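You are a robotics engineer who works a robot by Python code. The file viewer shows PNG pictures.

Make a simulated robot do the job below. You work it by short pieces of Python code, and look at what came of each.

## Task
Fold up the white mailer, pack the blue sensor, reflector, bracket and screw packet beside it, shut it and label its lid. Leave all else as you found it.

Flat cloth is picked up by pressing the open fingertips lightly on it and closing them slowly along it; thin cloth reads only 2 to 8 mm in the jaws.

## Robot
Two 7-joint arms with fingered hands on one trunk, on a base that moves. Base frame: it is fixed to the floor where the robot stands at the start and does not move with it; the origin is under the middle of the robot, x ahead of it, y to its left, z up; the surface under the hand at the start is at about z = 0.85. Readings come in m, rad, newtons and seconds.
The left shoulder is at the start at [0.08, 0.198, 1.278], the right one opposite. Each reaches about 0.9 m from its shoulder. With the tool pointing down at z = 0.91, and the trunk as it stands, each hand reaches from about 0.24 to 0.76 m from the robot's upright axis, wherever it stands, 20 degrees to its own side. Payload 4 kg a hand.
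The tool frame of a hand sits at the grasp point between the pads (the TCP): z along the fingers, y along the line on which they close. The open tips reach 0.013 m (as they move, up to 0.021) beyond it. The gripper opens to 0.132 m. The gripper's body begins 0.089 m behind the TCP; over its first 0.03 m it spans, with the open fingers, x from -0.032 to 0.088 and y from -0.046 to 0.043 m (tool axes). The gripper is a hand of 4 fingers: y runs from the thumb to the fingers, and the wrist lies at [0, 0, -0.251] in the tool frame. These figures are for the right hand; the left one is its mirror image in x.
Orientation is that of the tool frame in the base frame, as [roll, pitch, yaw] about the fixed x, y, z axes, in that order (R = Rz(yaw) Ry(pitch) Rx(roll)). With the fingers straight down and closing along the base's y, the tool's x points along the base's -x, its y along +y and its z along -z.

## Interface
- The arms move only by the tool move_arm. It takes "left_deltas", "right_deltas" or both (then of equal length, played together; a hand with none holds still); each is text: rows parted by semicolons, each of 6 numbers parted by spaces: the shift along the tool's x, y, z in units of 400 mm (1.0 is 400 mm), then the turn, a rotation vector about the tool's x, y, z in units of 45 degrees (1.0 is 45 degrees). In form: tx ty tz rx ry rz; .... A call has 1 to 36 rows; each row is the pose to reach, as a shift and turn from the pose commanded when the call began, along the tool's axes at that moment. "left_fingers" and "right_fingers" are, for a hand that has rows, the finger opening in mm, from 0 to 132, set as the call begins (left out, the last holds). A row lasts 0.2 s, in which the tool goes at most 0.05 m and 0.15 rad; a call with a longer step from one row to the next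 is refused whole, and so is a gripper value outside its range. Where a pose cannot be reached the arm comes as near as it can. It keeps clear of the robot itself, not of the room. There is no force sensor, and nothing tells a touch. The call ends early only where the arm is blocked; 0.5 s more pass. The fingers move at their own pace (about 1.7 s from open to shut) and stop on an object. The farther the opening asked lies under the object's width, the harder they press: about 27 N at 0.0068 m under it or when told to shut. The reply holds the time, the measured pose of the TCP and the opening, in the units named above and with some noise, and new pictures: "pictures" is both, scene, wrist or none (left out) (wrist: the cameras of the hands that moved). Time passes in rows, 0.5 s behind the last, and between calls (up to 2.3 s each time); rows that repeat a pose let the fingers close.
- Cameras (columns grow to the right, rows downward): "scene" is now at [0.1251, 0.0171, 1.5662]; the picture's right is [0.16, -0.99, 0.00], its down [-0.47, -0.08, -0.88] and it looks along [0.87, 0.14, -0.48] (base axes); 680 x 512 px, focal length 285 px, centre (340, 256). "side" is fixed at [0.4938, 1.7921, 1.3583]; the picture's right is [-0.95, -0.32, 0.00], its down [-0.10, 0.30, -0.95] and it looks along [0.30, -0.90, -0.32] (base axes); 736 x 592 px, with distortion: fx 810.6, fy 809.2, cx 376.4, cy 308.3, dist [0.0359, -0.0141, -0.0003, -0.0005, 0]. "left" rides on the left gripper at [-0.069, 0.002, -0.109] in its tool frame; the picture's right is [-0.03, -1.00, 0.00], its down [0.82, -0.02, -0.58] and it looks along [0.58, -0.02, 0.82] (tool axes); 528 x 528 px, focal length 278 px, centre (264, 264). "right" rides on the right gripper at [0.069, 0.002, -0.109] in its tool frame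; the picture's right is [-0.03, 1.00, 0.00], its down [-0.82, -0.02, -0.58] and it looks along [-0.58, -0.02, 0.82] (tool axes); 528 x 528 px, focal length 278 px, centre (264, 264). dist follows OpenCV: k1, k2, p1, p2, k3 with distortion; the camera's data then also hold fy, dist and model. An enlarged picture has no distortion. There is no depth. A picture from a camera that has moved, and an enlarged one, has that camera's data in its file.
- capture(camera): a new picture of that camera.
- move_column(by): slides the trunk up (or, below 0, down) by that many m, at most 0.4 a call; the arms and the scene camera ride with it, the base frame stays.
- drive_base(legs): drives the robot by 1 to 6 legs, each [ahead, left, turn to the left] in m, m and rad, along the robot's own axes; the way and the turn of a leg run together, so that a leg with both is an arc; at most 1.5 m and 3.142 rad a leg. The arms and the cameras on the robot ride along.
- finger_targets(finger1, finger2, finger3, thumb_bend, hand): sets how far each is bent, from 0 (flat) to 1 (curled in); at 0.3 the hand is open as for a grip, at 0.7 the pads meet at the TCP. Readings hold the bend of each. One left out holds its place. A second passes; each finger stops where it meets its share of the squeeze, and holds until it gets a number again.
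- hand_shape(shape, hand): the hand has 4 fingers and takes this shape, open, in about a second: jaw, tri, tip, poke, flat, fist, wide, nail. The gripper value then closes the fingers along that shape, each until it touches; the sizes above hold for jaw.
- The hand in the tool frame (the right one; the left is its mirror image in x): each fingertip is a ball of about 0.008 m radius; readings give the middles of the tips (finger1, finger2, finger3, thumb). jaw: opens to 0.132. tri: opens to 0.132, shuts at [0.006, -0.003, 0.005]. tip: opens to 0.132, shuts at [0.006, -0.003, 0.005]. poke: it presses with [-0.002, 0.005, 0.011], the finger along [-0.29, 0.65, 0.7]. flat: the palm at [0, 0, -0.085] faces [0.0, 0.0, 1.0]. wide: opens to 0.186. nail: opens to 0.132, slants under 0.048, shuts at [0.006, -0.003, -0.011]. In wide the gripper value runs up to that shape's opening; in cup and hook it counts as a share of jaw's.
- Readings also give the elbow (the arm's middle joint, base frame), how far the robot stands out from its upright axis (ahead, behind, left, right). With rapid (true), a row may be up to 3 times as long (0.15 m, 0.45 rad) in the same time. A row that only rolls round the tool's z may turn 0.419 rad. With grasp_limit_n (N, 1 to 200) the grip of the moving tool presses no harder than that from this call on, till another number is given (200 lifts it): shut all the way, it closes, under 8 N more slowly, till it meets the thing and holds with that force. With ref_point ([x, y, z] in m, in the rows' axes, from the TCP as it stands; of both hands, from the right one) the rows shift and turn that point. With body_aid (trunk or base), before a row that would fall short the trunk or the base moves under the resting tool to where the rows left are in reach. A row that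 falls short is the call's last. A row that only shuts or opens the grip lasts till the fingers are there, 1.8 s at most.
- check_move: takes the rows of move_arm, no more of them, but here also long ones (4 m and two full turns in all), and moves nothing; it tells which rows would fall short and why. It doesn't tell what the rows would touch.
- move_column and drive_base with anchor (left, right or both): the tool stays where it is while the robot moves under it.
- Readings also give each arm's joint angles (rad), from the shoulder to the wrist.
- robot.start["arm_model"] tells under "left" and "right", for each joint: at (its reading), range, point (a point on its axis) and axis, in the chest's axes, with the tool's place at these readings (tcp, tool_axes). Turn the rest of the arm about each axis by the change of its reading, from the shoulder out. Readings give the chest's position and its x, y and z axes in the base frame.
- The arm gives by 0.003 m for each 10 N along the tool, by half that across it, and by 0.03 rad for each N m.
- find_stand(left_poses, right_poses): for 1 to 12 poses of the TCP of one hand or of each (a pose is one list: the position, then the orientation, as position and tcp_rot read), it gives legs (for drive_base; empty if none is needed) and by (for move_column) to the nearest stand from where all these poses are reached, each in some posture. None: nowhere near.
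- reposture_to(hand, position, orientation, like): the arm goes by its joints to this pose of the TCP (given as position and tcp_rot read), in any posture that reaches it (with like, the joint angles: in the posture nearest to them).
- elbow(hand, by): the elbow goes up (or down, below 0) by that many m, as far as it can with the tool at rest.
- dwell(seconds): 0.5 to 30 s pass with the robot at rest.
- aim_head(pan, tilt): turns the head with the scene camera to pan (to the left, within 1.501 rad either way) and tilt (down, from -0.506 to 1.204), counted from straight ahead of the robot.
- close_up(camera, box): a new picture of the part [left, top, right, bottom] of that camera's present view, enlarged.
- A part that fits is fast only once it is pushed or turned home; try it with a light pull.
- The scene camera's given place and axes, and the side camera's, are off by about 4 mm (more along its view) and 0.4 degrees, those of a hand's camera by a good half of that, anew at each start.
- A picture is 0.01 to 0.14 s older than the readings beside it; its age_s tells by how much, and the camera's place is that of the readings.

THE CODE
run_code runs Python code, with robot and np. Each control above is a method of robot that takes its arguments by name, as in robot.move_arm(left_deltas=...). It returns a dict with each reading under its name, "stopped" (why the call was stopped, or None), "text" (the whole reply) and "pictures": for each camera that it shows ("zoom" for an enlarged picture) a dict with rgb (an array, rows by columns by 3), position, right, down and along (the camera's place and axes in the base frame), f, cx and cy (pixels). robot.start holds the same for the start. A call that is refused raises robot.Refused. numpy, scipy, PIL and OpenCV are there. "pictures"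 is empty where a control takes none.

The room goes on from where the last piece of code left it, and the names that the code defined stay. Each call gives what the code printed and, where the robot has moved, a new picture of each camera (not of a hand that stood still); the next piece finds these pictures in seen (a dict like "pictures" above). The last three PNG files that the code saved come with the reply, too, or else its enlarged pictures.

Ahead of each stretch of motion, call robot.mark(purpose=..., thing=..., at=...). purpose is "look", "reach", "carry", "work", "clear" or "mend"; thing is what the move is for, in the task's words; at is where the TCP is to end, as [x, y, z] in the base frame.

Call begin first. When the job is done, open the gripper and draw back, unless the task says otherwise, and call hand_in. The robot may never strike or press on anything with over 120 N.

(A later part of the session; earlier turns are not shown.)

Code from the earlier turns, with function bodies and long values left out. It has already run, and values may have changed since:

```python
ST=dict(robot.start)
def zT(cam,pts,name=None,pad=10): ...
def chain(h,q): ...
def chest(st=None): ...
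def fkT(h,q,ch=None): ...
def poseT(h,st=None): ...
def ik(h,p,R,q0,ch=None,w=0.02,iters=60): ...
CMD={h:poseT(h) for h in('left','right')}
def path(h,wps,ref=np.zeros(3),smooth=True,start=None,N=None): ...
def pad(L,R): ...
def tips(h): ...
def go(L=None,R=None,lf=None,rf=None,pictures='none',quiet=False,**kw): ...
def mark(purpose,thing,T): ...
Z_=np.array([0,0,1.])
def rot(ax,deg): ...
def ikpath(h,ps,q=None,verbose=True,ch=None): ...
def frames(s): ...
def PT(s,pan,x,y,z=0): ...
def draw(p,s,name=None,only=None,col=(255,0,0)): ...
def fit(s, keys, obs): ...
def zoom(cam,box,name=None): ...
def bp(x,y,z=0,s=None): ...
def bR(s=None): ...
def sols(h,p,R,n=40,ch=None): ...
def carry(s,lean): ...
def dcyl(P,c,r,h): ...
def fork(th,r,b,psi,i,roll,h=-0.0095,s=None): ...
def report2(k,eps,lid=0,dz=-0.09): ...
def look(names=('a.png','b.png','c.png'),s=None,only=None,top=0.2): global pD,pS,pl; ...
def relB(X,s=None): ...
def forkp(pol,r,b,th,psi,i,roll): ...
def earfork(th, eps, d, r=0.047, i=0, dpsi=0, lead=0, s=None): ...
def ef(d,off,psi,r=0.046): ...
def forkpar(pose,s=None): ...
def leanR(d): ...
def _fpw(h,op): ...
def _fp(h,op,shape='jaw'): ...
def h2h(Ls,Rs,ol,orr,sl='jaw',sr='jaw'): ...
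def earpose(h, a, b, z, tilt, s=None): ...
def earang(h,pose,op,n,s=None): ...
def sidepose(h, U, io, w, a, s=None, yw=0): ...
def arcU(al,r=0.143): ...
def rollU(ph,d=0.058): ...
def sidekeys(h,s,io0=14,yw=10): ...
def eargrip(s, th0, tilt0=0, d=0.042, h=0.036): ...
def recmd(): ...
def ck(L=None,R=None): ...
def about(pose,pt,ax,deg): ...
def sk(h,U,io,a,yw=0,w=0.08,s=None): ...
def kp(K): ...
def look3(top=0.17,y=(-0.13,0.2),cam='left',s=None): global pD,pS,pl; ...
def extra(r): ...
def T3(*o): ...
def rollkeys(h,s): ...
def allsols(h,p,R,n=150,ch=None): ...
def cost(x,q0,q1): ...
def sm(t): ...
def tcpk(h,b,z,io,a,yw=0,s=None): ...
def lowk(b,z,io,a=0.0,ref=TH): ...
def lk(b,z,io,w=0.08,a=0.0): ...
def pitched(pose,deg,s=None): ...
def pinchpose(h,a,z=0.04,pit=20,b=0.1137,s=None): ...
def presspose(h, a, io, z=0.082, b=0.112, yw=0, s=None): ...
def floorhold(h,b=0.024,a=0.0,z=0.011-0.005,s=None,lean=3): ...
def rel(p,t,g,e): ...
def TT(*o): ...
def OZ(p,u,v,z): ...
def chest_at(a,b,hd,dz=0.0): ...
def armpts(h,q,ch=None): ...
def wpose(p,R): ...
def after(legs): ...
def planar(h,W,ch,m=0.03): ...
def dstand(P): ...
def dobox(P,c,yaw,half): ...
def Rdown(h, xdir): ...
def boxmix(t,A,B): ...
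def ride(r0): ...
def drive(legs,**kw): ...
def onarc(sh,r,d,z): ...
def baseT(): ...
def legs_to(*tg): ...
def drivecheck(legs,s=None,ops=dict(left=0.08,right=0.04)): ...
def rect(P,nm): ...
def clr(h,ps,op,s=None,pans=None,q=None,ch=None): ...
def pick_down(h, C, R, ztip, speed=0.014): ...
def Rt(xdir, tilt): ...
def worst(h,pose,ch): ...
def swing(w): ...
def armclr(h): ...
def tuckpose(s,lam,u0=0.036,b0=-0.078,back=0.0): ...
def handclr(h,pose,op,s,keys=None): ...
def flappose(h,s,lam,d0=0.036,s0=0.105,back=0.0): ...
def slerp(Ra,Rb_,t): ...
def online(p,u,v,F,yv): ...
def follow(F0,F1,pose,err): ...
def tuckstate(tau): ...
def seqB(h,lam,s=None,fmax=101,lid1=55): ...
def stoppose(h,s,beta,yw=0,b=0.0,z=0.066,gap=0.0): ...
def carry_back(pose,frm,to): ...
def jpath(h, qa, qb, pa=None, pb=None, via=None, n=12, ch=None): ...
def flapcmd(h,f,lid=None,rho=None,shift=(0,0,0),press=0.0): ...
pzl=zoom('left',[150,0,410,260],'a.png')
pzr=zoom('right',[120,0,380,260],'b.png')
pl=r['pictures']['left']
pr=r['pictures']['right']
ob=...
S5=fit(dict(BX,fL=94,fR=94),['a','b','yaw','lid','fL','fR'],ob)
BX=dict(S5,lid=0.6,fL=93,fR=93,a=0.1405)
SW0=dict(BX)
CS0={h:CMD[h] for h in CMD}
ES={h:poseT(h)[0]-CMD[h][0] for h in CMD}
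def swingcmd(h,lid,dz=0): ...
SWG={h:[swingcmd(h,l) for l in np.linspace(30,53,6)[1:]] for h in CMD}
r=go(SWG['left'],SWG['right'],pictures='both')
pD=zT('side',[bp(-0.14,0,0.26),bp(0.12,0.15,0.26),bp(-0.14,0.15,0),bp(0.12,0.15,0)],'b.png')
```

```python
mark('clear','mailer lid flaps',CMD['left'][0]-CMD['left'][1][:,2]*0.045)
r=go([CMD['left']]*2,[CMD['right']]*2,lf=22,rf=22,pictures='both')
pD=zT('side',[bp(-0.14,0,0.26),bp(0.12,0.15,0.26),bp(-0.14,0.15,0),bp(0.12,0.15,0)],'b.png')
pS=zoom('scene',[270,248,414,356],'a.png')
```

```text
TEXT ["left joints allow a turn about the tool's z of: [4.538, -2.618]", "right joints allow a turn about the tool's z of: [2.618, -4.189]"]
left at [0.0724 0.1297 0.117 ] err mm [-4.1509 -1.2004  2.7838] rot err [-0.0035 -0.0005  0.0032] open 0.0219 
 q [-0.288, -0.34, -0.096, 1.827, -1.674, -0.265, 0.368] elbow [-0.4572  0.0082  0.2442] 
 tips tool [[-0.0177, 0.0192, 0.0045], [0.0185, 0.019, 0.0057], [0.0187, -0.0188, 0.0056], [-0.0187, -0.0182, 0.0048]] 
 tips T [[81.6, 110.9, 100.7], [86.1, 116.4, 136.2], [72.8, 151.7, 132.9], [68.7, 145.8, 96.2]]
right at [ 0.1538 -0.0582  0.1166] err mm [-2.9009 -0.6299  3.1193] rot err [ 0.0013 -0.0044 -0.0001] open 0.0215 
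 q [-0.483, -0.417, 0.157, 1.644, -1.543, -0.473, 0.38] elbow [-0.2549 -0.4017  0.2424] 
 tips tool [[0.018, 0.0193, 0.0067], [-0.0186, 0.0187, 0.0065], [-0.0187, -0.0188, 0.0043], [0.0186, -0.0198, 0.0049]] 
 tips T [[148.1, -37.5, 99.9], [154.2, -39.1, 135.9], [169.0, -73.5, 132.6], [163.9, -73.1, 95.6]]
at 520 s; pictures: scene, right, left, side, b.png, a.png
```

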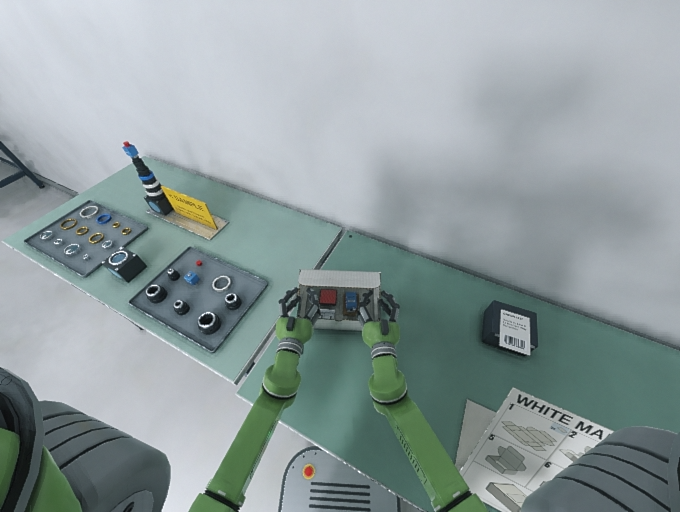

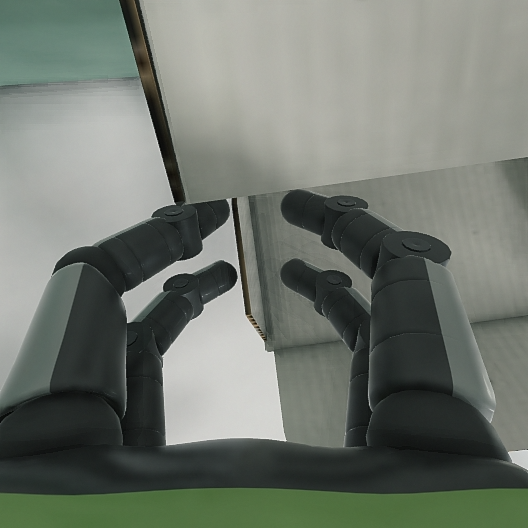

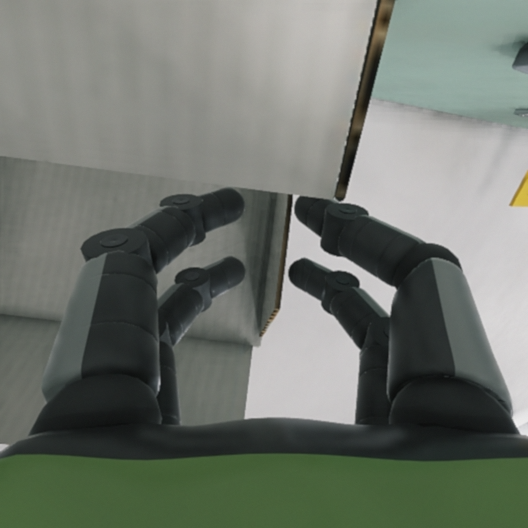

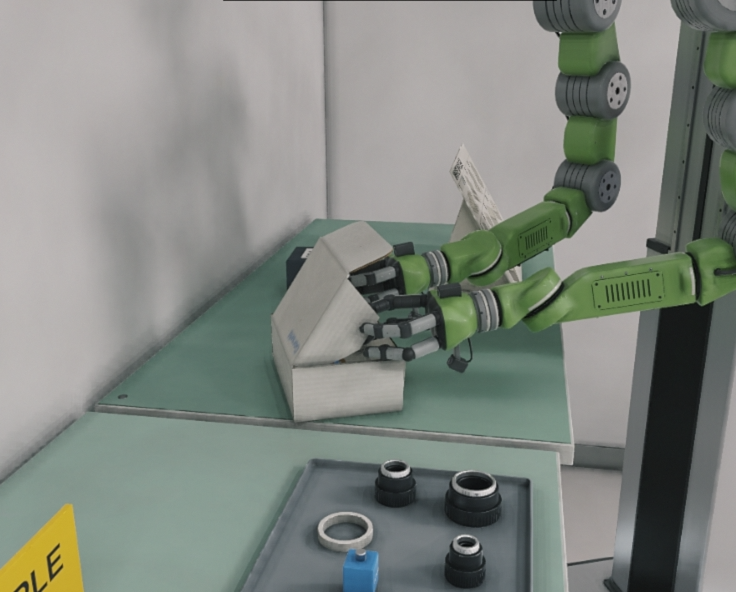

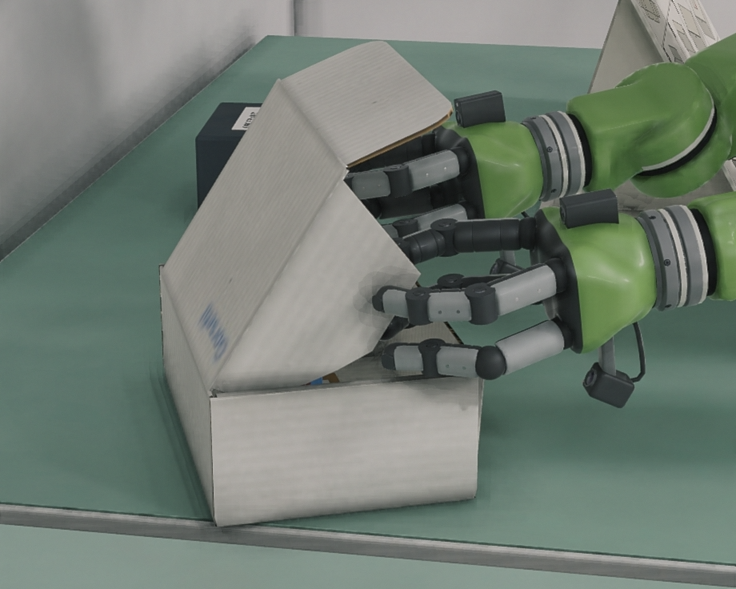

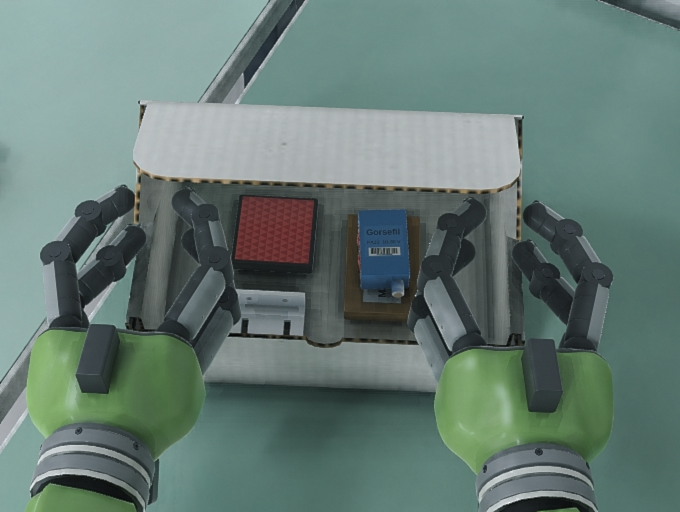

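```python
pl=r['pictures']['left'];pr=r['pictures']['right']
oD=[(pD,217,526,'base',0.0766,0.117,-0.0015),(pD,476,498,'base',-0.0766,0.117,-0.0015),(pD,212,398,'oL',0.079,-0.078,-0.0015),(pD,161,266,'back',0.0777,-0.115,-0.0015),(pD,346,168,'tuck',0,0.1023,0),(pD,281,80,'tuck',0,-0.1023,-0.0015),(pD,420,276,'fL',0.07,-0.118,0),(pD,377,348,'fL',0.07,-0.062,0),(pD,449,116,'tuck',0.066,0.097,0)]
sD=fit(dict(BX,lid=36,fL=85,fR=85),['a','b','yaw','lid','tuck'],oD)
oH=[(pl,341,197,'front',0.0777,-0.115,0),(pl,386,0,'front',0.03,-0.115,0),(pl,255,346,'lid',0.1487,0.104,0),(pl,280,307,'fL',0.07,-0.118,0),(pr,181,202,'front',0.0777,0.115,0),(pr,270,351,'lid',0.1487,-0.104,0),(pr,248,315,'fR',0.07,0.118,0)]
sH=fit(dict(BX,lid=36,fL=85,fR=85),['a','b','yaw','lid','fL','fR'],oH[:1]+oH[2:])
draw(pl,sH,'a.png',['lid','fL','tuck','front']);draw(pr,sH,'b.png',['lid','fR','tuck','front']);draw(pS,sH,'c.png')
```

```text
{'a': 0.1357, 'b': 0.0481, 'yaw': 22.7639, 'lid': 34.6333, 'tuck': 36.0683} res mm [2.1 1.1 1.4 0.4 1.4 0.2 1.5 6.  0.1]
{'a': 0.1397, 'b': 0.0456, 'yaw': 23.0139, 'lid': 35.8033, 'fL': 82.9017, 'fR': 84.0918} res mm [4.4 2.9 0.3 4.6 3.4 0. ]
at 520 s; pictures: a.png, b.png, c.png
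```

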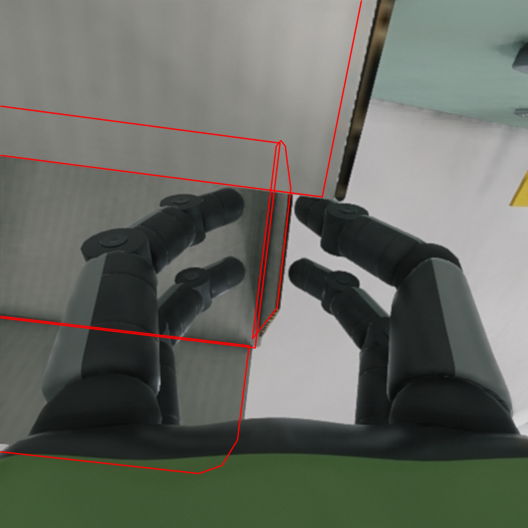

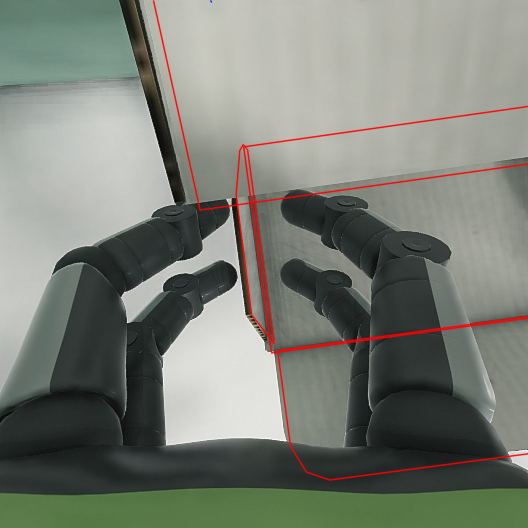

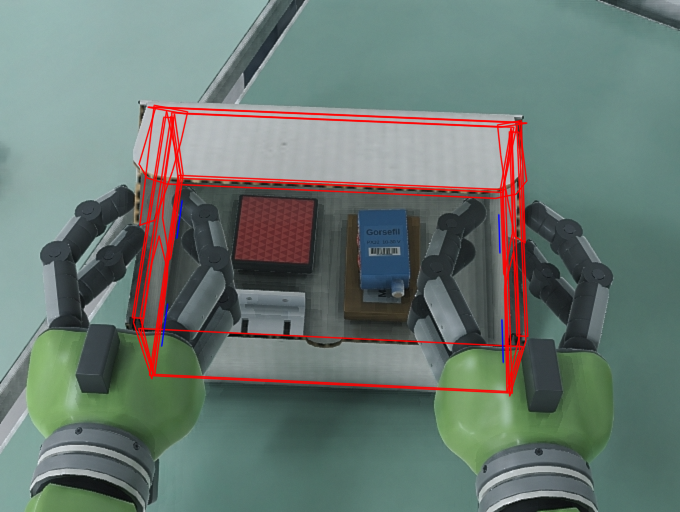

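```python
BX=dict(sH,lid=35.5,tuck=35.5,a=0.139,b=0.046)
def stopL(s,beta=32,pit=9,b=0.0,z=0.064,gap=0.0):
    p,R=stoppose('left',s,beta,b=b,z=z,gap=gap);c=p+R@[0.018,0,0.005];R=rot(bR(s)[:,1],-pit)@R;return c-R@[0.018,0,0.005],R
for gap in(0.004,0.006,0.008):print(gap,handclr('left',stopL(BX,gap=gap),0.002,BX))
ps=stopL(BX,gap=0.007);print(worst('left',ps,chest()),relB(ps[0]-0.251*ps[1][:,2]).round(3),[q.tolist() for q in sols('left',*ps,n=20)])
OPN=0.042
def st_(th,tau):return dict(BX,lid=180-BX['back']-th,tuck=tau,fL=88,fR=88)
def pushR(th,tau,u,P,b=-0.004,gap=0.0,s0=None):
    s=st_(th,tau);F=frames(s)['tuck'];B=bR(s);ball=F[:3,3]+F[:3,0]*u+F[:3,1]*b-F[:3,2]*(0.0095+gap)
    z=B@np.array([np.cos(np.radians(P)),0,-np.sin(np.radians(P))]);x=-B[:,1];R=np.stack([x,np.cross(z,x),z],1)
    return ball-R@[0,OPN/2+0.008,0.005],R
KEY=[(56.5,35.5,0.056,73),(52,50,0.055,70),(47,65,0.053,65),(41,80,0.051,59),(34,95,0.049,54),(28,105,0.047,50),(24,104,0.047,49)]
q=None
for k in KEY:
    ps=pushR(*k);q=ik('right',*ps,np.array([-0.4,-0.2,1,1.2,0.6,-2,-1.5]) if q is None else q)
    e=q[1];q=q[0];s=st_(k[0],k[1])
    print(k,q.round(2),round(e,4),handclr('right',ps,OPN,s,['lid','tuck','front']),'tip',relB(PT(s,'tuck',0.0714,0,0))[[0,2]].round(4),end=' ');h2h([stopL(BX,gap=0.007)],[ps],0.002,OPN)
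```

```text
0.004 {'back': -2, 'lid': -1, 'fL': 23}
0.006 {'back': 0, 'lid': 1, 'fL': 25}
0.008 {'back': 2, 'lid': 3, 'fL': 26}
408..423(0.622) [0.079 0.136 0.281] [[-0.07, 0.65, 0.55, 0.06, 0.99, -1.35, 1.75]]
(56.5, 35.5, 0.056, 73) [-0.53 -0.06  1.13  1.07  0.75 -2.4  -1.76] 0.0 {'tuck': 0} tip [-0.0695  0.2287] hand to hand 71 @ 0
(52, 50, 0.055, 70) [-0.57 -0.16  1.08  1.21  0.65 -2.3  -1.81] 0.0001 {'lid': 22, 'tuck': 0} tip [-0.0837  0.1988] hand to hand 79 @ 0
(47, 65, 0.053, 65) [-0.61 -0.25  0.99  1.35  0.49 -2.13 -1.88] 0.0001 {'lid': 8, 'tuck': 0} tip [-0.0901  0.1658] hand to hand 84 @ 0
(41, 80, 0.051, 59) [-0.65 -0.31  0.88  1.46  0.3  -1.92 -1.94] 0.0001 {'lid': -3, 'tuck': -2} tip [-0.0885  0.1318] hand to hand 84 @ 0
(34, 95, 0.049, 54) [-0.69 -0.35  0.78  1.5   0.14 -1.73 -1.97] 0.0001 {'lid': -5, 'tuck': 0} tip [-0.0787  0.0999] hand to hand 81 @ 0
(28, 105, 0.047, 50) [-0.71 -0.36  0.71  1.51  0.02 -1.58 -1.98] 0.0 {'lid': -4, 'tuck': 0, 'front': 20} tip [-0.0681  0.0794] hand to hand 80 @ 0
(24, 104, 0.047, 49) [-0.72 -0.37  0.69  1.51 -0.02 -1.53 -1.97] 0.0 {'lid': -5, 'tuck': 0, 'front': 9} tip [-0.069   0.0693] hand to hand 83 @ 0
at 520 s; pictures: none, as the robot has not moved
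```

```python
KEY=[(56.5,35.5,0.053,73),(52,50,0.0515,68),(47,65,0.05,60),(41,80,0.048,50),(34,95,0.046,43),(28,105,0.044,39),(23,103.5,0.044,41)]
q=None
for k in KEY:
    ps=pushR(*k);q=ik('right',*ps,np.array([-0.4,-0.2,1,1.2,0.6,-2,-1.5]) if q is None else q)
    e=q[1];q=q[0];s=st_(k[0],k[1])
    print(k,q.round(2),round(e,4),handclr('right',ps,OPN,s,['lid','tuck','front']),'tip',relB(PT(s,'tuck',0.0714,0,0))[[0,2]].round(4))
# transits
cR,RR=CMD['right'];hv=pushR(*KEY[0],gap=0.014)
Rr=path('right',[(cR-RR[:,2]*0.04+Z_*0.004,RR,0.02),(bp(-0.105,-0.10,0.165),slerp(RR,hv[1],0.3),0.04),(bp(-0.092,-0.05,0.265),slerp(RR,hv[1],0.72),0.04),(hv[0],hv[1],0.025)])
QR=clr('right',Rr,0.03);print(QR[::3,:7].round(2))
cL,RL=CMD['left'];sp=stopL(BX,gap=0.022,z=0.07)
qa=ikpath('left',path('left',[(cL-RL[:,2]*0.04+Z_*0.004,RL,0.02)]),verbose=False)[-1,:7]
qb=ik('left',*sp,np.array([-0.07,0.5,0.55,0.4,1.0,-1.5,1.9]))[0];print(qa.round(2),qb.round(2))
for t in np.linspace(0,1,7):
    p_,Rj,_=fkT('left',qa+(qb-qa)*t);print(round(t,2),relB(p_).round(3),(Rj[:,2]@bR(BX)).round(2),(Rj[:,0]@bR(BX)).round(2))
```

```text
(56.5, 35.5, 0.053, 73) [-0.53 -0.05  1.12  1.06  0.75 -2.39 -1.77] 0.0 {'tuck': 0} tip [-0.0695  0.2287]
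(52, 50, 0.0515, 68) [-0.57 -0.17  1.06  1.24  0.6  -2.26 -1.83] 0.0001 {'lid': 24, 'tuck': 0} tip [-0.0837  0.1988]
(47, 65, 0.05, 60) [-0.64 -0.29  0.94  1.43  0.38 -2.04 -1.91] 0.0001 {'lid': 14, 'tuck': 0} tip [-0.0901  0.1658]
(41, 80, 0.048, 50) [-0.72 -0.38  0.8   1.57  0.1  -1.75 -1.96] 0.0002 {'lid': 5, 'tuck': 0} tip [-0.0885  0.1318]
(34, 95, 0.046, 43) [-0.76 -0.41  0.69  1.6  -0.12 -1.52 -1.94] 0.0001 {'lid': 1, 'tuck': 0} tip [-0.0787  0.0999]
(28, 105, 0.044, 39) [-0.79 -0.41  0.63  1.59 -0.25 -1.38 -1.9 ] 0.0001 {'lid': 2, 'tuck': 0, 'front': 22} tip [-0.0681  0.0794]
(23, 103.5, 0.044, 41) [-0.78 -0.41  0.62  1.56 -0.22 -1.39 -1.9 ] 0.0 {'lid': 1, 'tuck': 0, 'front': 9} tip [-0.0694  0.0668]
right 17 rows, ik err 0.0002 q2 min -1.13 end [-0.52 -0.15  1.5   0.66  0.61 -2.18 -1.9 ] {'front': '19@0', 'tuck': '6@8', 'eFR': '14@0', 'fR': '6@0', 'oR': '9@0', 'gR': '8@0', 'iR': '12@0'}
[[-0.51 -0.45  0.15  1.67 -1.54 -0.5   0.4 ]
 [-0.49 -0.77  0.44  1.77 -1.04 -0.39 -0.33]
 [-0.35 -1.13  0.97  1.73  0.07 -0.56 -1.65]
 [-0.36 -1.09  1.23  1.79  0.38 -1.28 -1.8 ]
 [-0.46 -0.89  1.55  1.45  0.54 -1.85 -1.77]
 [-0.51 -0.36  1.58  0.83  0.62 -2.14 -1.85]]
[-0.33 -0.43 -0.11  1.91 -1.69 -0.31  0.42] [-0.07  0.75  0.31  0.28  1.   -1.43  1.82]
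0.0 [-0.064  0.105  0.124] [ 0.99 -0.06 -0.14] [0.14 0.08 0.99]
0.17 [0.001 0.143 0.07 ] [ 0.95  0.15 -0.27] [0.12 0.61 0.79]
0.33 [0.05  0.165 0.013] [ 0.84  0.27 -0.48] [-0.07  0.92  0.39]
0.5 [ 0.081  0.159 -0.031] [ 0.65  0.25 -0.71] [-0.37  0.93 -0.02]
0.67 [ 0.1    0.122 -0.042] [ 0.45  0.07 -0.89] [-0.67  0.68 -0.28]
0.83 [ 0.114  0.064 -0.008] [ 0.27 -0.21 -0.94] [-0.89  0.32 -0.32]
1.0 [0.128 0.003 0.077] [ 0.13 -0.53 -0.84] [-0.99 -0.   -0.16]
at 520 s; pictures: none, as the robot has not moved
```

```python
def qrange(h,ps):
    out=[]
    for p_,R_ in ps:
        Qs,D=planar(h,p_-0.251*R_[:,2],chest());out.append((round(Qs[:,1].min(),2),round(Qs[:,1].max(),2)) if len(Qs) else None)
    return out
Rr=path('right',[(bp(-0.056,-0.108,0.128),RR,0.02),(bp(-0.056,-0.172,0.142),slerp(RR,hv[1],0.1),0.04),(bp(0.005,-0.20,0.19),slerp(RR,hv[1],0.45),0.045),(bp(0.012,-0.15,0.275),slerp(RR,hv[1],0.85),0.045),(hv[0]+[0,-0.04,0.018],hv[1],0.04),(hv[0],hv[1],0.025)])
QR=clr('right',Rr,0.022);print(QR[:,1].round(2),QR[:,0].round(2))
ori_=lambda t:fkT('left',qa+(qb-qa)*t)[1]
L=path('left',[(bp(-0.056,0.106,0.128),RL,0.02),(bp(-0.054,0.18,0.142),ori_(0.04),0.04),(bp(0.01,0.235,0.15),ori_(0.22),0.045),(bp(0.08,0.235,0.15),ori_(0.42),0.045),(bp(0.125,0.17,0.14),ori_(0.62),0.045),(bp(0.142,0.08,0.115),ori_(0.82),0.045),(sp[0],sp[1],0.03)])
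QL=clr('left',L,0.022);print(QL[:,1].round(2),QL[::3,4:7].round(2).tolist());h2h(L,Rr,0.022,0.022)
```

```text
right 19 rows, ik err 0.1906 q2 min -1.13 end [-0.14 -0.71  1.64  0.74 -2.84  1.26 -0.46] {'stand': '14@5', 'arm-stand': '14@5', 'front': '22@0', 'tuck': '20@18', 'eFR': '17@0', 'fR': '1@0', 'oR': '12@0', 'gR': '11@0', 'iR': '13@0'}
[-0.46 -0.54 -0.74 -1.12 -1.13 -1.12 -1.1  -1.06 -1.   -0.96 -0.92 -0.89 -0.86 -0.83 -0.9  -1.01 -1.01 -0.86 -0.71] [-0.51 -0.49 -0.23 -0.02  0.07  0.13  0.17  0.18  0.18  0.21  0.22  0.22  0.21  0.19  0.13  0.06 -0.02 -0.08 -0.14]
left 28 rows, ik err 0.0002 q2 min -1.05 end [-0.07  0.79  0.38  0.07  0.99 -1.34  1.73] {'front': '23@0', 'back': '17@27', 'lid': '14@13', 'tuck': '19@13', 'eFL': '18@0', 'fL': '0@0', 'oL': '13@0', 'gL': '12@0', 'iL': '14@0'}
[-0.38 -0.45 -0.5  -0.68 -0.84 -0.96 -1.02 -1.05 -1.05 -0.99 -0.9  -0.81 -0.71 -0.61 -0.49 -0.37 -0.25 -0.14 -0.03  0.1   0.21  0.31  0.4   0.47  0.55  0.63
  0.71  0.79] [[-1.66, -0.28, 0.36], [-1.7, 0.05, 0.35], [-1.5, -0.09, 0.6], [-0.9, -0.32, 0.51], [-0.41, -0.65, 0.57], [-0.14, -0.95, 0.86], [0.11, -1.16, 1.18], [0.39, -1.33, 1.46], [0.68, -1.38, 1.66], [0.99, -1.34, 1.73]]
hand to hand 42 @ 18
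at 520 s; pictures: none, as the robot has not moved
```

```python
sh={h:relB(fkT(h,np.array(ST[h+'_joint angles']))[2][0]) for h in CMD};print(sh,[relB(fkT('left',np.array(ST['left_joint angles']))[2][i]).round(3) for i in range(7)])
for z in(0.1,0.15,0.2,0.25,0.3,0.35,0.4,0.45,0.5):
    row=[]
    for rad in(0.16,0.19,0.22,0.25,0.28,0.31,0.35):
        Qs,D=planar('left',bp(sh['left'][0]+rad,sh['left'][1],z),chest());row.append('%5.2f..%5.2f'%(Qs[:,1].min(),Qs[:,1].max()) if len(Qs) else '     --     ')
    print(z,' | '.join(row))
```

```text
{'left': array([-0.471 ,  0.1718,  0.6687]), 'right': array([-0.47  , -0.2233,  0.668 ])} [array([-0.471,  0.172,  0.669]), array([-0.471,  0.172,  0.569]), array([-0.524,  0.188,  0.41 ]), array([-0.561,  0.199,  0.243]), array([-0.475,  0.174,  0.19 ]), array([-0.279,  0.117,  0.153]), array([-0.209,  0.113,  0.144])]
0.1 -0.98..-0.23 | -0.86..-0.41 | -0.74..-0.33 | -0.61..-0.21 | -0.48..-0.14 | -0.34..-0.02 | -0.13.. 0.29
0.15 -1.11..-0.58 | -1.08..-0.46 | -0.95..-0.40 | -0.81..-0.30 | -0.67.. 0.04 | -0.53.. 0.13 | -0.32.. 0.02
0.2 -1.09..-0.56 | -1.10..-0.46 | -1.11..-0.43 | -0.99..-0.34 | -0.84..-0.20 | -0.69..-0.13 | -0.47.. 0.19
0.25 -1.09..-0.36 | -1.10..-0.26 | -1.10..-0.44 | -1.11..-0.36 | -0.96..-0.22 | -0.81..-0.16 | -0.60.. 0.22
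0.3 -1.10..-0.58 | -1.12..-0.50 | -1.10..-0.15 | -1.10..-0.05 | -1.04..-0.24 | -0.89..-0.16 | -0.69.. 0.03
0.35 -1.10..-0.56 | -1.08..-0.48 | -1.11..-0.31 | -1.09..-0.02 | -1.07..-0.15 | -0.91..-0.03 | -0.72.. 0.06
0.4 -1.11..-0.61 | -1.12..-0.42 | -1.10..-0.22 | -1.12..-0.18 | -1.03..-0.08 | -0.90.. 0.17 | -0.71.. 0.11
0.45 -1.12..-0.54 | -1.11..-0.34 | -1.11..-0.19 | -1.12..-0.08 | -1.00.. 0.11 | -0.85.. 0.07 | -0.66.. 0.18
0.5 -1.09..-0.49 | -1.10..-0.26 | -1.11..-0.08 | -1.03.. 0.11 | -0.89.. 0.15 | -0.77.. 0.21 | -0.58.. 0.29
at 520 s; pictures: none, as the robot has not moved
```

```python
def elb(h,q):
    P=chain(h,np.array(q))[2];return P[[2,3,4]][:,:2].round(3).tolist()
print('blocked',elb('right',[0.485,-0.75,1.236,1.299,0.8,-2.2,-0.8]))
for i in range(2,14,1):print(i,QL[i,:4].round(2),elb('left',QL[i,:7]))
Rr=path('right',[(bp(-0.062,-0.106,0.127),rot(bR(BX)[:,1],4)@RR,0.02),(bp(-0.108,-0.10,0.16),slerp(RR,hv[1],0.28),0.04),(bp(-0.118,-0.07,0.225),slerp(RR,hv[1],0.55),0.04),(bp(-0.085,-0.035,0.278),slerp(RR,hv[1],0.8),0.04),(hv[0],hv[1],0.025)])
QR=clr('right',Rr,0.022);print(QR[:,0].round(2));h2h(L,Rr,0.022,0.022)
ck(L,Rr)
```

```text
blocked [[-0.024, -0.146], [0.074, -0.198], [0.165, -0.246]]
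2 [-0.09 -0.5  -0.04  1.95] [[-0.002, 0.203], [-0.057, 0.209], [0.034, 0.2]]
3 [ 0.05 -0.68  0.36  1.73] [[-0.029, 0.19], [-0.047, 0.189], [0.043, 0.194]]
4 [ 0.07 -0.84  0.72  1.5 ] [[-0.048, 0.187], [-0.032, 0.188], [0.057, 0.194]]
5 [ 0.07 -0.96  1.03  1.27] [[-0.06, 0.186], [-0.012, 0.189], [0.075, 0.196]]
6 [ 0.07 -1.02  1.27  1.06] [[-0.066, 0.186], [0.01, 0.191], [0.095, 0.197]]
7 [ 0.05 -1.05  1.47  0.86] [[-0.069, 0.187], [0.032, 0.193], [0.116, 0.198]]
8 [ 0.04 -1.05  1.63  0.69] [[-0.069, 0.19], [0.053, 0.195], [0.135, 0.198]]
9 [ 0.02 -0.99  1.64  0.65] [[-0.063, 0.193], [0.068, 0.195], [0.152, 0.197]]
10 [ 0.   -0.9   1.64  0.62] [[-0.055, 0.195], [0.084, 0.196], [0.172, 0.196]]
11 [-0.01 -0.81  1.64  0.57] [[-0.045, 0.196], [0.103, 0.195], [0.193, 0.195]]
12 [-0.02 -0.71  1.63  0.51] [[-0.032, 0.197], [0.123, 0.195], [0.215, 0.193]]
13 [-0.02 -0.61  1.63  0.43] [[-0.019, 0.198], [0.143, 0.194], [0.236, 0.192]]
right 17 rows, ik err 0.0002 q2 min -1.13 end [-0.52 -0.15  1.47  0.69  0.63 -2.2  -1.89] {'front': '22@0', 'tuck': '20@8', 'eFR': '15@0', 'fR': '3@0', 'oR': '10@0', 'gR': '9@0', 'iR': '12@0'}
[-0.5  -0.53 -0.51 -0.47 -0.43 -0.39 -0.38 -0.39 -0.41 -0.42 -0.44 -0.46 -0.48 -0.5  -0.51 -0.52 -0.52]
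hand to hand 39 @ 17
28 rows: every row is in reach
at 520 s; pictures: scene, side
```

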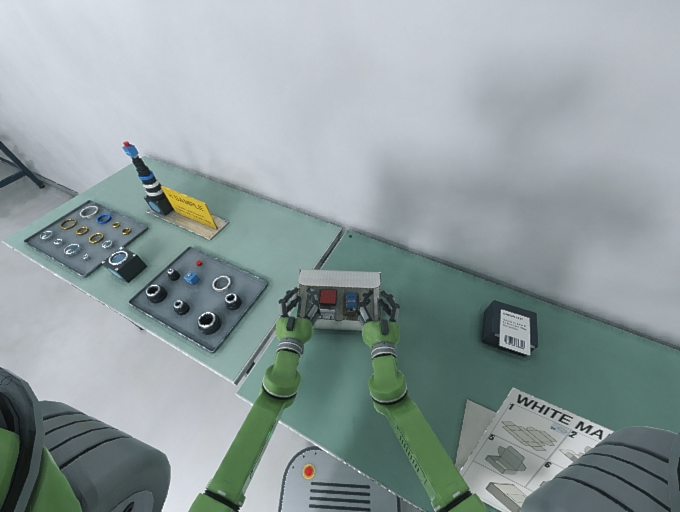

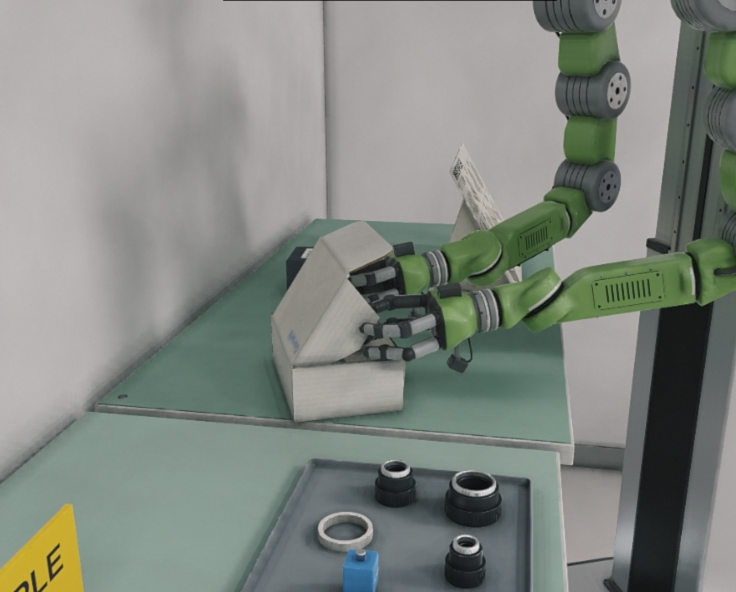

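```python
offL_=np.array([0.003,0.001,-0.002])
L=path('left',[(bp(-0.058,0.110,0.126),RL,0.02),(bp(-0.056,0.18,0.142),ori_(0.04),0.04),(bp(0.01,0.24,0.15),ori_(0.22),0.045),(bp(0.08,0.245,0.15),ori_(0.42),0.045),(bp(0.128,0.18,0.14),ori_(0.62),0.045),(bp(0.144,0.085,0.115),ori_(0.82),0.045),(sp[0]+offL_,sp[1],0.03)])
hv=pushR(*KEY[0],gap=0.016)
Rr=path('right',[(bp(-0.060,-0.109,0.124),rot(bR(BX)[:,1],4)@RR,0.02),(bp(-0.108,-0.10,0.16),slerp(RR,hv[1],0.28),0.04),(bp(-0.118,-0.07,0.225),slerp(RR,hv[1],0.55),0.04),(bp(-0.085,-0.035,0.28),slerp(RR,hv[1],0.8),0.04),(hv[0]+[0.002,0.001,-0.002],hv[1],0.025)],N=21)
QL=clr('left',L,[0.022]*6+[0.005]*(len(L)-6));QR=clr('right',Rr,[0.022]*6+[0.042]*15);h2h(L,Rr,0.005,0.042)
L,Rr=pad(L,Rr)
mark('reach','mailer lid tuck',hv[0])
r=go(L[:6],Rr[:6],quiet=True)
if not r['stopped']:r=go(L[6:],Rr[6:],lf=4,rf=42,grasp_limit_n=27,pictures='both')
pD=zT('side',[bp(-0.14,0,0.28),bp(0.15,0.15,0.28),bp(-0.14,0.15,0),bp(0.15,0.15,0)],'b.png')
```

```text
left 28 rows, ik err 0.0002 q2 min -1.07 end [-0.07  0.85  0.3   0.08  0.99 -1.32  1.71] {'front': '21@0', 'back': '20@27', 'lid': '20@27', 'tuck': '28@13', 'eFL': '17@0', 'fL': '2@0', 'oL': '12@0', 'gL': '10@0', 'iL': '13@0'}
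right 21 rows, ik err 0.0002 q2 min -1.13 end [-0.52 -0.13  1.46  0.69  0.63 -2.2  -1.89] {'front': '20@0', 'tuck': '14@10', 'eFR': '14@0', 'fR': '5@0', 'oR': '8@0', 'gR': '7@0', 'iR': '11@0'}
hand to hand 59 @ 20
TEXT ["left joints allow a turn about the tool's z of: [4.887, -3.84]", "right joints allow a turn about the tool's z of: [4.014, -2.269]"]
TEXT ["left joints allow a turn about the tool's z of: [4.887, -1.222]", "right joints allow a turn about the tool's z of: [4.887, -1.571]"]
left at [0.2544 0.1005 0.076 ] err mm [-3.9925  1.1639  0.9961] rot err [-0.0006 -0.0013 -0.0013] open 0.0049 
 q [-0.066, 0.723, 0.506, 0.03, 0.99, -1.344, 1.737] elbow [-0.0935  0.1164  0.4146] 
 tips tool [[-0.018, 0.0106, 0.005], [0.018, 0.0106, 0.0054], [0.0177, -0.01, 0.0054], [-0.0186, -0.0102, 0.0057]] 
 tips T [[269.8, 113.9, 69.1], [237.2, 99.8, 63.1], [242.6, 83.2, 73.9], [275.8, 96.9, 79.5]]
right at [0.1248 0.037  0.2608] err mm [-2.1823  0.3017  3.5858] rot err [ 0.0002 -0.003   0.0001] open 0.0414 
 q [-0.529, -0.108, 1.335, 0.89, 0.716, -2.347, -1.803] elbow [-0.1165 -0.2187  0.3741] 
 tips tool [[0.0181, 0.0294, 0.0049], [-0.0181, 0.0291, 0.006], [-0.0177, -0.0293, 0.005], [0.0182, -0.0283, 0.0052]] 
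 tips T [[107.4, 9.9, 247.5], [93.8, 43.5, 246.5], [145.0, 64.8, 264.7], [158.2, 31.4, 264.2]]
at 528 s; pictures: scene, right, left, side, b.png
```

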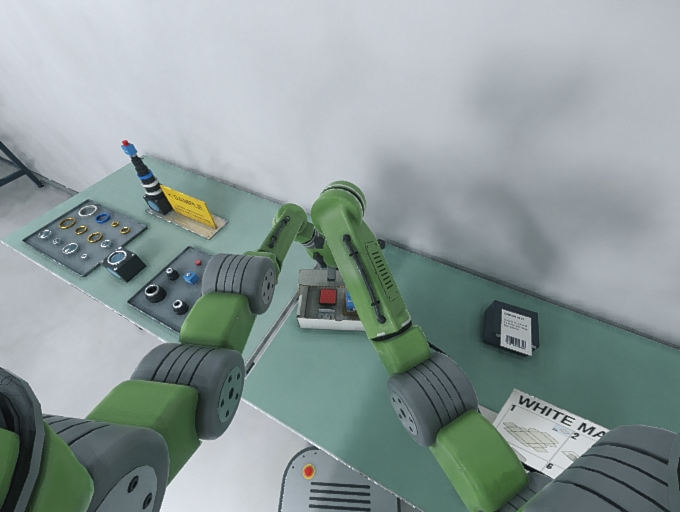

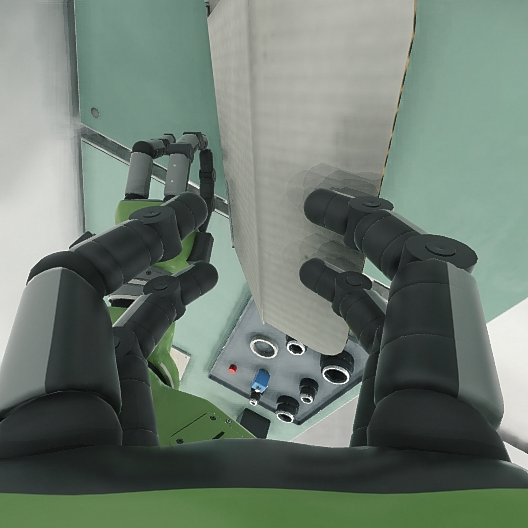

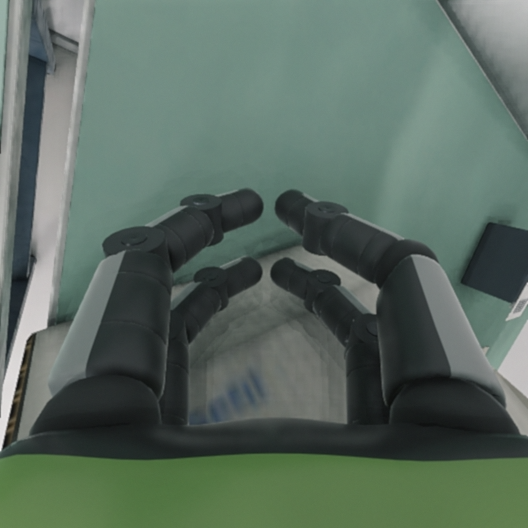

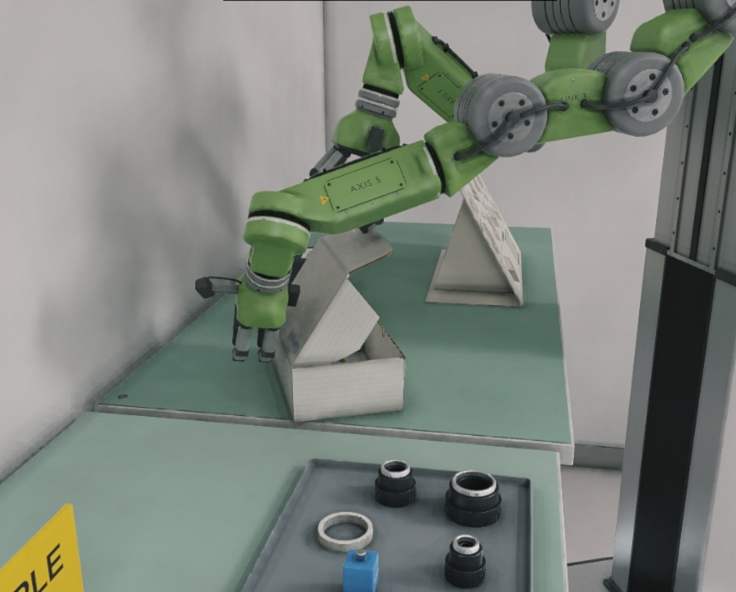

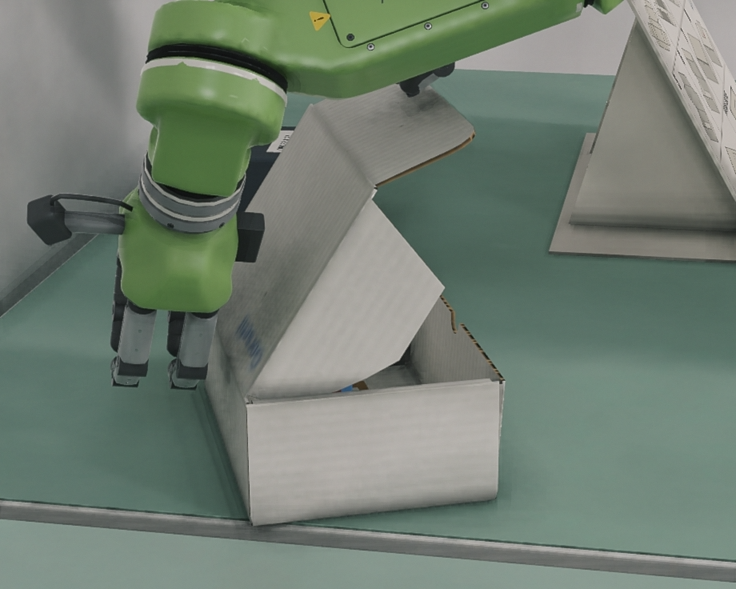

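```python
pr=r['pictures']['right'];pl=r['pictures']['left']
draw(pr,BX,'a.png',['lid','tuck','back']);draw(pD,BX,'b.png');draw(pl,BX,'c.png',['lid','back'])
print(relB(tips('left')).round(4),relB(tips('right')).round(4))
```

```text
[[ 0.1469  0.0113  0.0691]
 [ 0.1114  0.0112  0.0631]
 [ 0.1099 -0.0063  0.0739]
 [ 0.1458 -0.0067  0.0795]] [[-0.0432 -0.0208  0.2475]
 [-0.0426  0.0154  0.2465]
 [ 0.0129  0.015   0.2647]
 [ 0.012  -0.0209  0.2642]]
at 528 s; pictures: a.png, b.png, c.png
```

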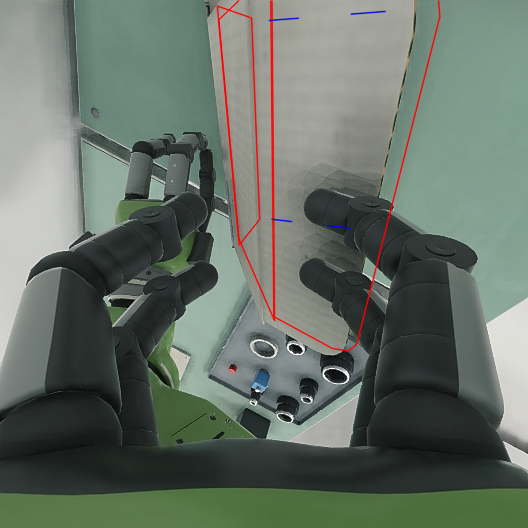

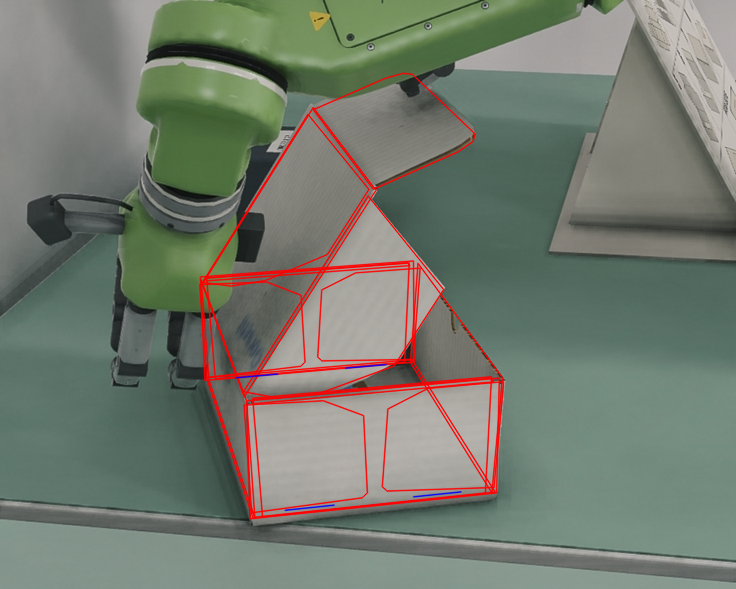

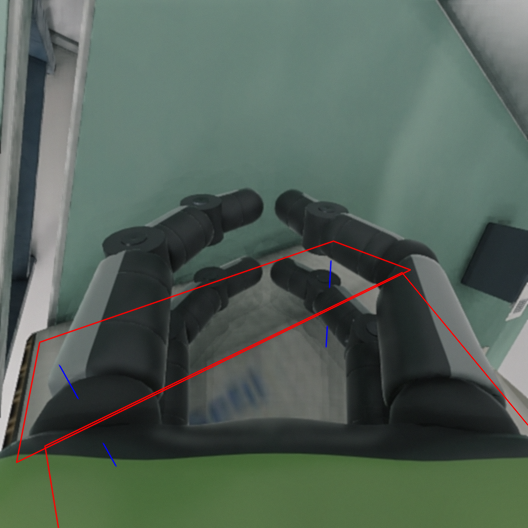

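```python
pzr=zoom('right',[180,0,440,260],'a.png');pzr2=zoom('right',[200,190,400,390],'b.png');pzl=zoom('left',[0,230,240,470],'c.png')
```

```text
at 528 s; pictures: a.png, b.png, c.png
```

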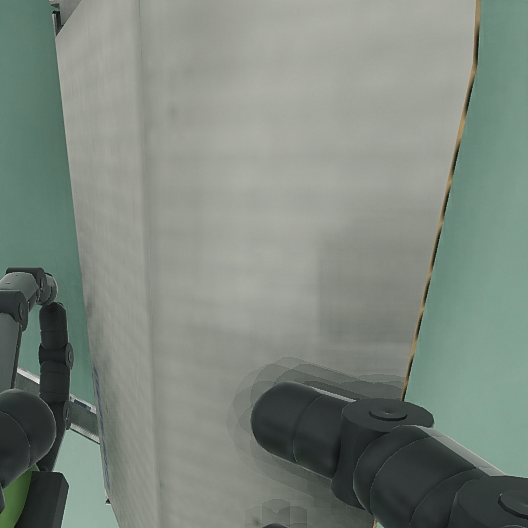

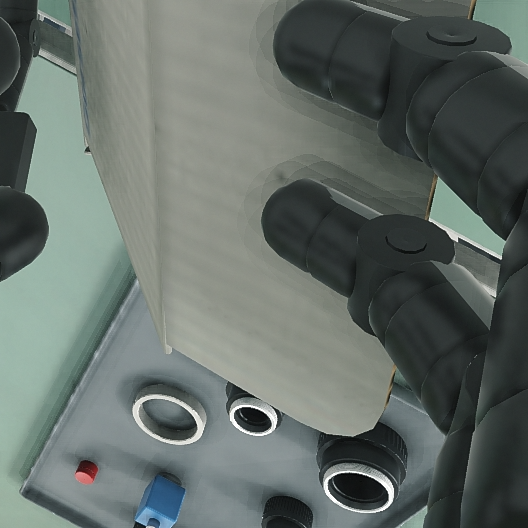

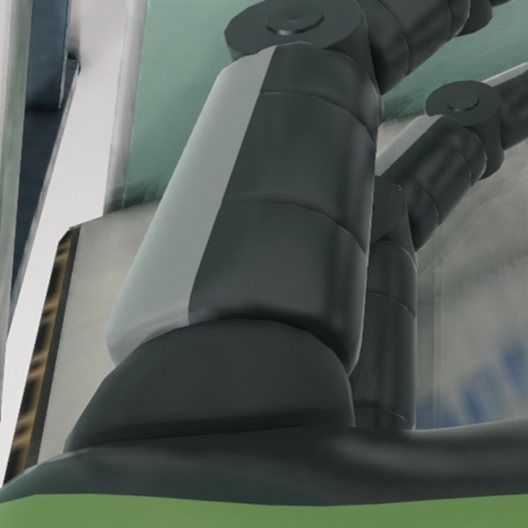

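```python
ob=[(pzr,56,37,'lid',0.002,-0.1075,-0.0015),(pzr,477,70,'tuck',0.0714,-0.085,0),(pzr2,169,351,'lid',0.1487,0.1065,-0.001),(pzr2,385,410,'tuck',0.0714,0.085,-0.001),(pzr2,88,150,'back',0.0777,0.117,-0.0015),(pzr2,332,434,'tuck',0.055,0.1023,-0.0015)]
sR=fit(BX,['a','b','yaw','lid','tuck'],ob);sR2=fit(BX,['a','b','yaw'],ob)
print(relB([sR['a'],sR['b'],0]),relB([sR2['a'],sR2['b'],0]))
print(relB(OZ(pzl,76,228,0.0015)),relB(OZ(pl,304,247,0.0)))
```

```text
{'a': 0.1432, 'b': 0.0509, 'yaw': 22.7984, 'lid': 35.5437, 'tuck': 35.9404} res mm [4.7 3.2 1.3 0.8 1.1 4.5]
{'a': 0.1431, 'b': 0.0508, 'yaw': 22.825} res mm [4.7 3.3 1.3 1.3 0.9 4.4]
[0.0058 0.0029 0.    ] [0.0057 0.0028 0.    ]
[0.0811 0.115  0.0015] [ 0.0777 -0.0813  0.    ]
at 528 s; pictures: none, as the robot has not moved
```

```python
c_=bp(0.0052,0.002);BX=dict(BX,a=float(c_[0]),b=float(c_[1]),yaw=22.9)
ER={h:poseT(h)[0]-CMD[h][0] for h in CMD}
KA=np.array(KEY)
from scipy.interpolate import PchipInterpolator
KF=PchipInterpolator(np.arange(len(KA)),KA)
def pushcmd(t,extra=(0,0,0)):
    p,R=pushR(*KF(t));return p-ER['right']+np.array(extra),R
sp2=stopL(BX,gap=0.0042,z=0.066)
L=path('left',[(sp2[0]-ER['left'],sp2[1],0.006)])
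Rr=path('right',[(*pushcmd(0),0.007)])+[pushcmd(t) for t in np.linspace(0,2.5,11)[1:]]
ck(L,Rr)
mark('work','mailer lid tuck',Rr[-1][0])
r=go(L,Rr,pictures='both')
sE=st_(*KF(2.5)[:2]);print(KF(2.5))
def view(s):
    global pD
    pD=zT('side',[bp(-0.14,0,0.22),bp(0.13,0.15,0.22),bp(-0.14,0.15,0),bp(0.13,0.15,0)],'a.png');draw(pD,s,'b.png',['lid','tuck','front','oL','back'])
view(sE)
```

```text
13 rows: every row is in reach
TEXT ["left joints allow a turn about the tool's z of: [4.887, -1.222]", "right joints allow a turn about the tool's z of: [4.887, -1.047]"]
left at [0.2432 0.0933 0.0732] err mm [-3.9166 -0.5514  1.1923] rot err [-0.0001  0.     -0.0032] open 0.005 
 q [-0.072, 0.579, 0.606, 0.143, 0.998, -1.417, 1.81] elbow [-0.1133  0.1102  0.3938] 
 tips tool [[-0.018, 0.0106, 0.005], [0.018, 0.0106, 0.0054], [0.0177, -0.01, 0.0054], [-0.0186, -0.0102, 0.0057]] 
 tips T [[258.6, 106.6, 66.3], [225.9, 92.7, 60.3], [231.4, 76.1, 71.1], [264.6, 89.6, 76.7]]
right at [0.0928 0.0253 0.1893] err mm [-3.9442  0.5301  4.3853] rot err [-0.0012  0.0003  0.0061] open 0.0416 
 q [-0.682, -0.456, 1.105, 1.354, 0.199, -1.822, -1.958] elbow [-0.1824 -0.2894  0.2996] 
 tips tool [[0.0181, 0.0294, 0.0049], [-0.0175, 0.0283, 0.005], [-0.0177, -0.0293, 0.005], [0.0182, -0.0283, 0.0052]] 
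 tips T [[80.4, 0.2, 168.4], [67.2, 33.3, 168.9], [110.5, 52.2, 202.0], [124.0, 18.9, 201.3]]
[44.1259 72.5     0.049  54.9183]
at 532 s; pictures: scene, right, left, side, a.png, b.png
```

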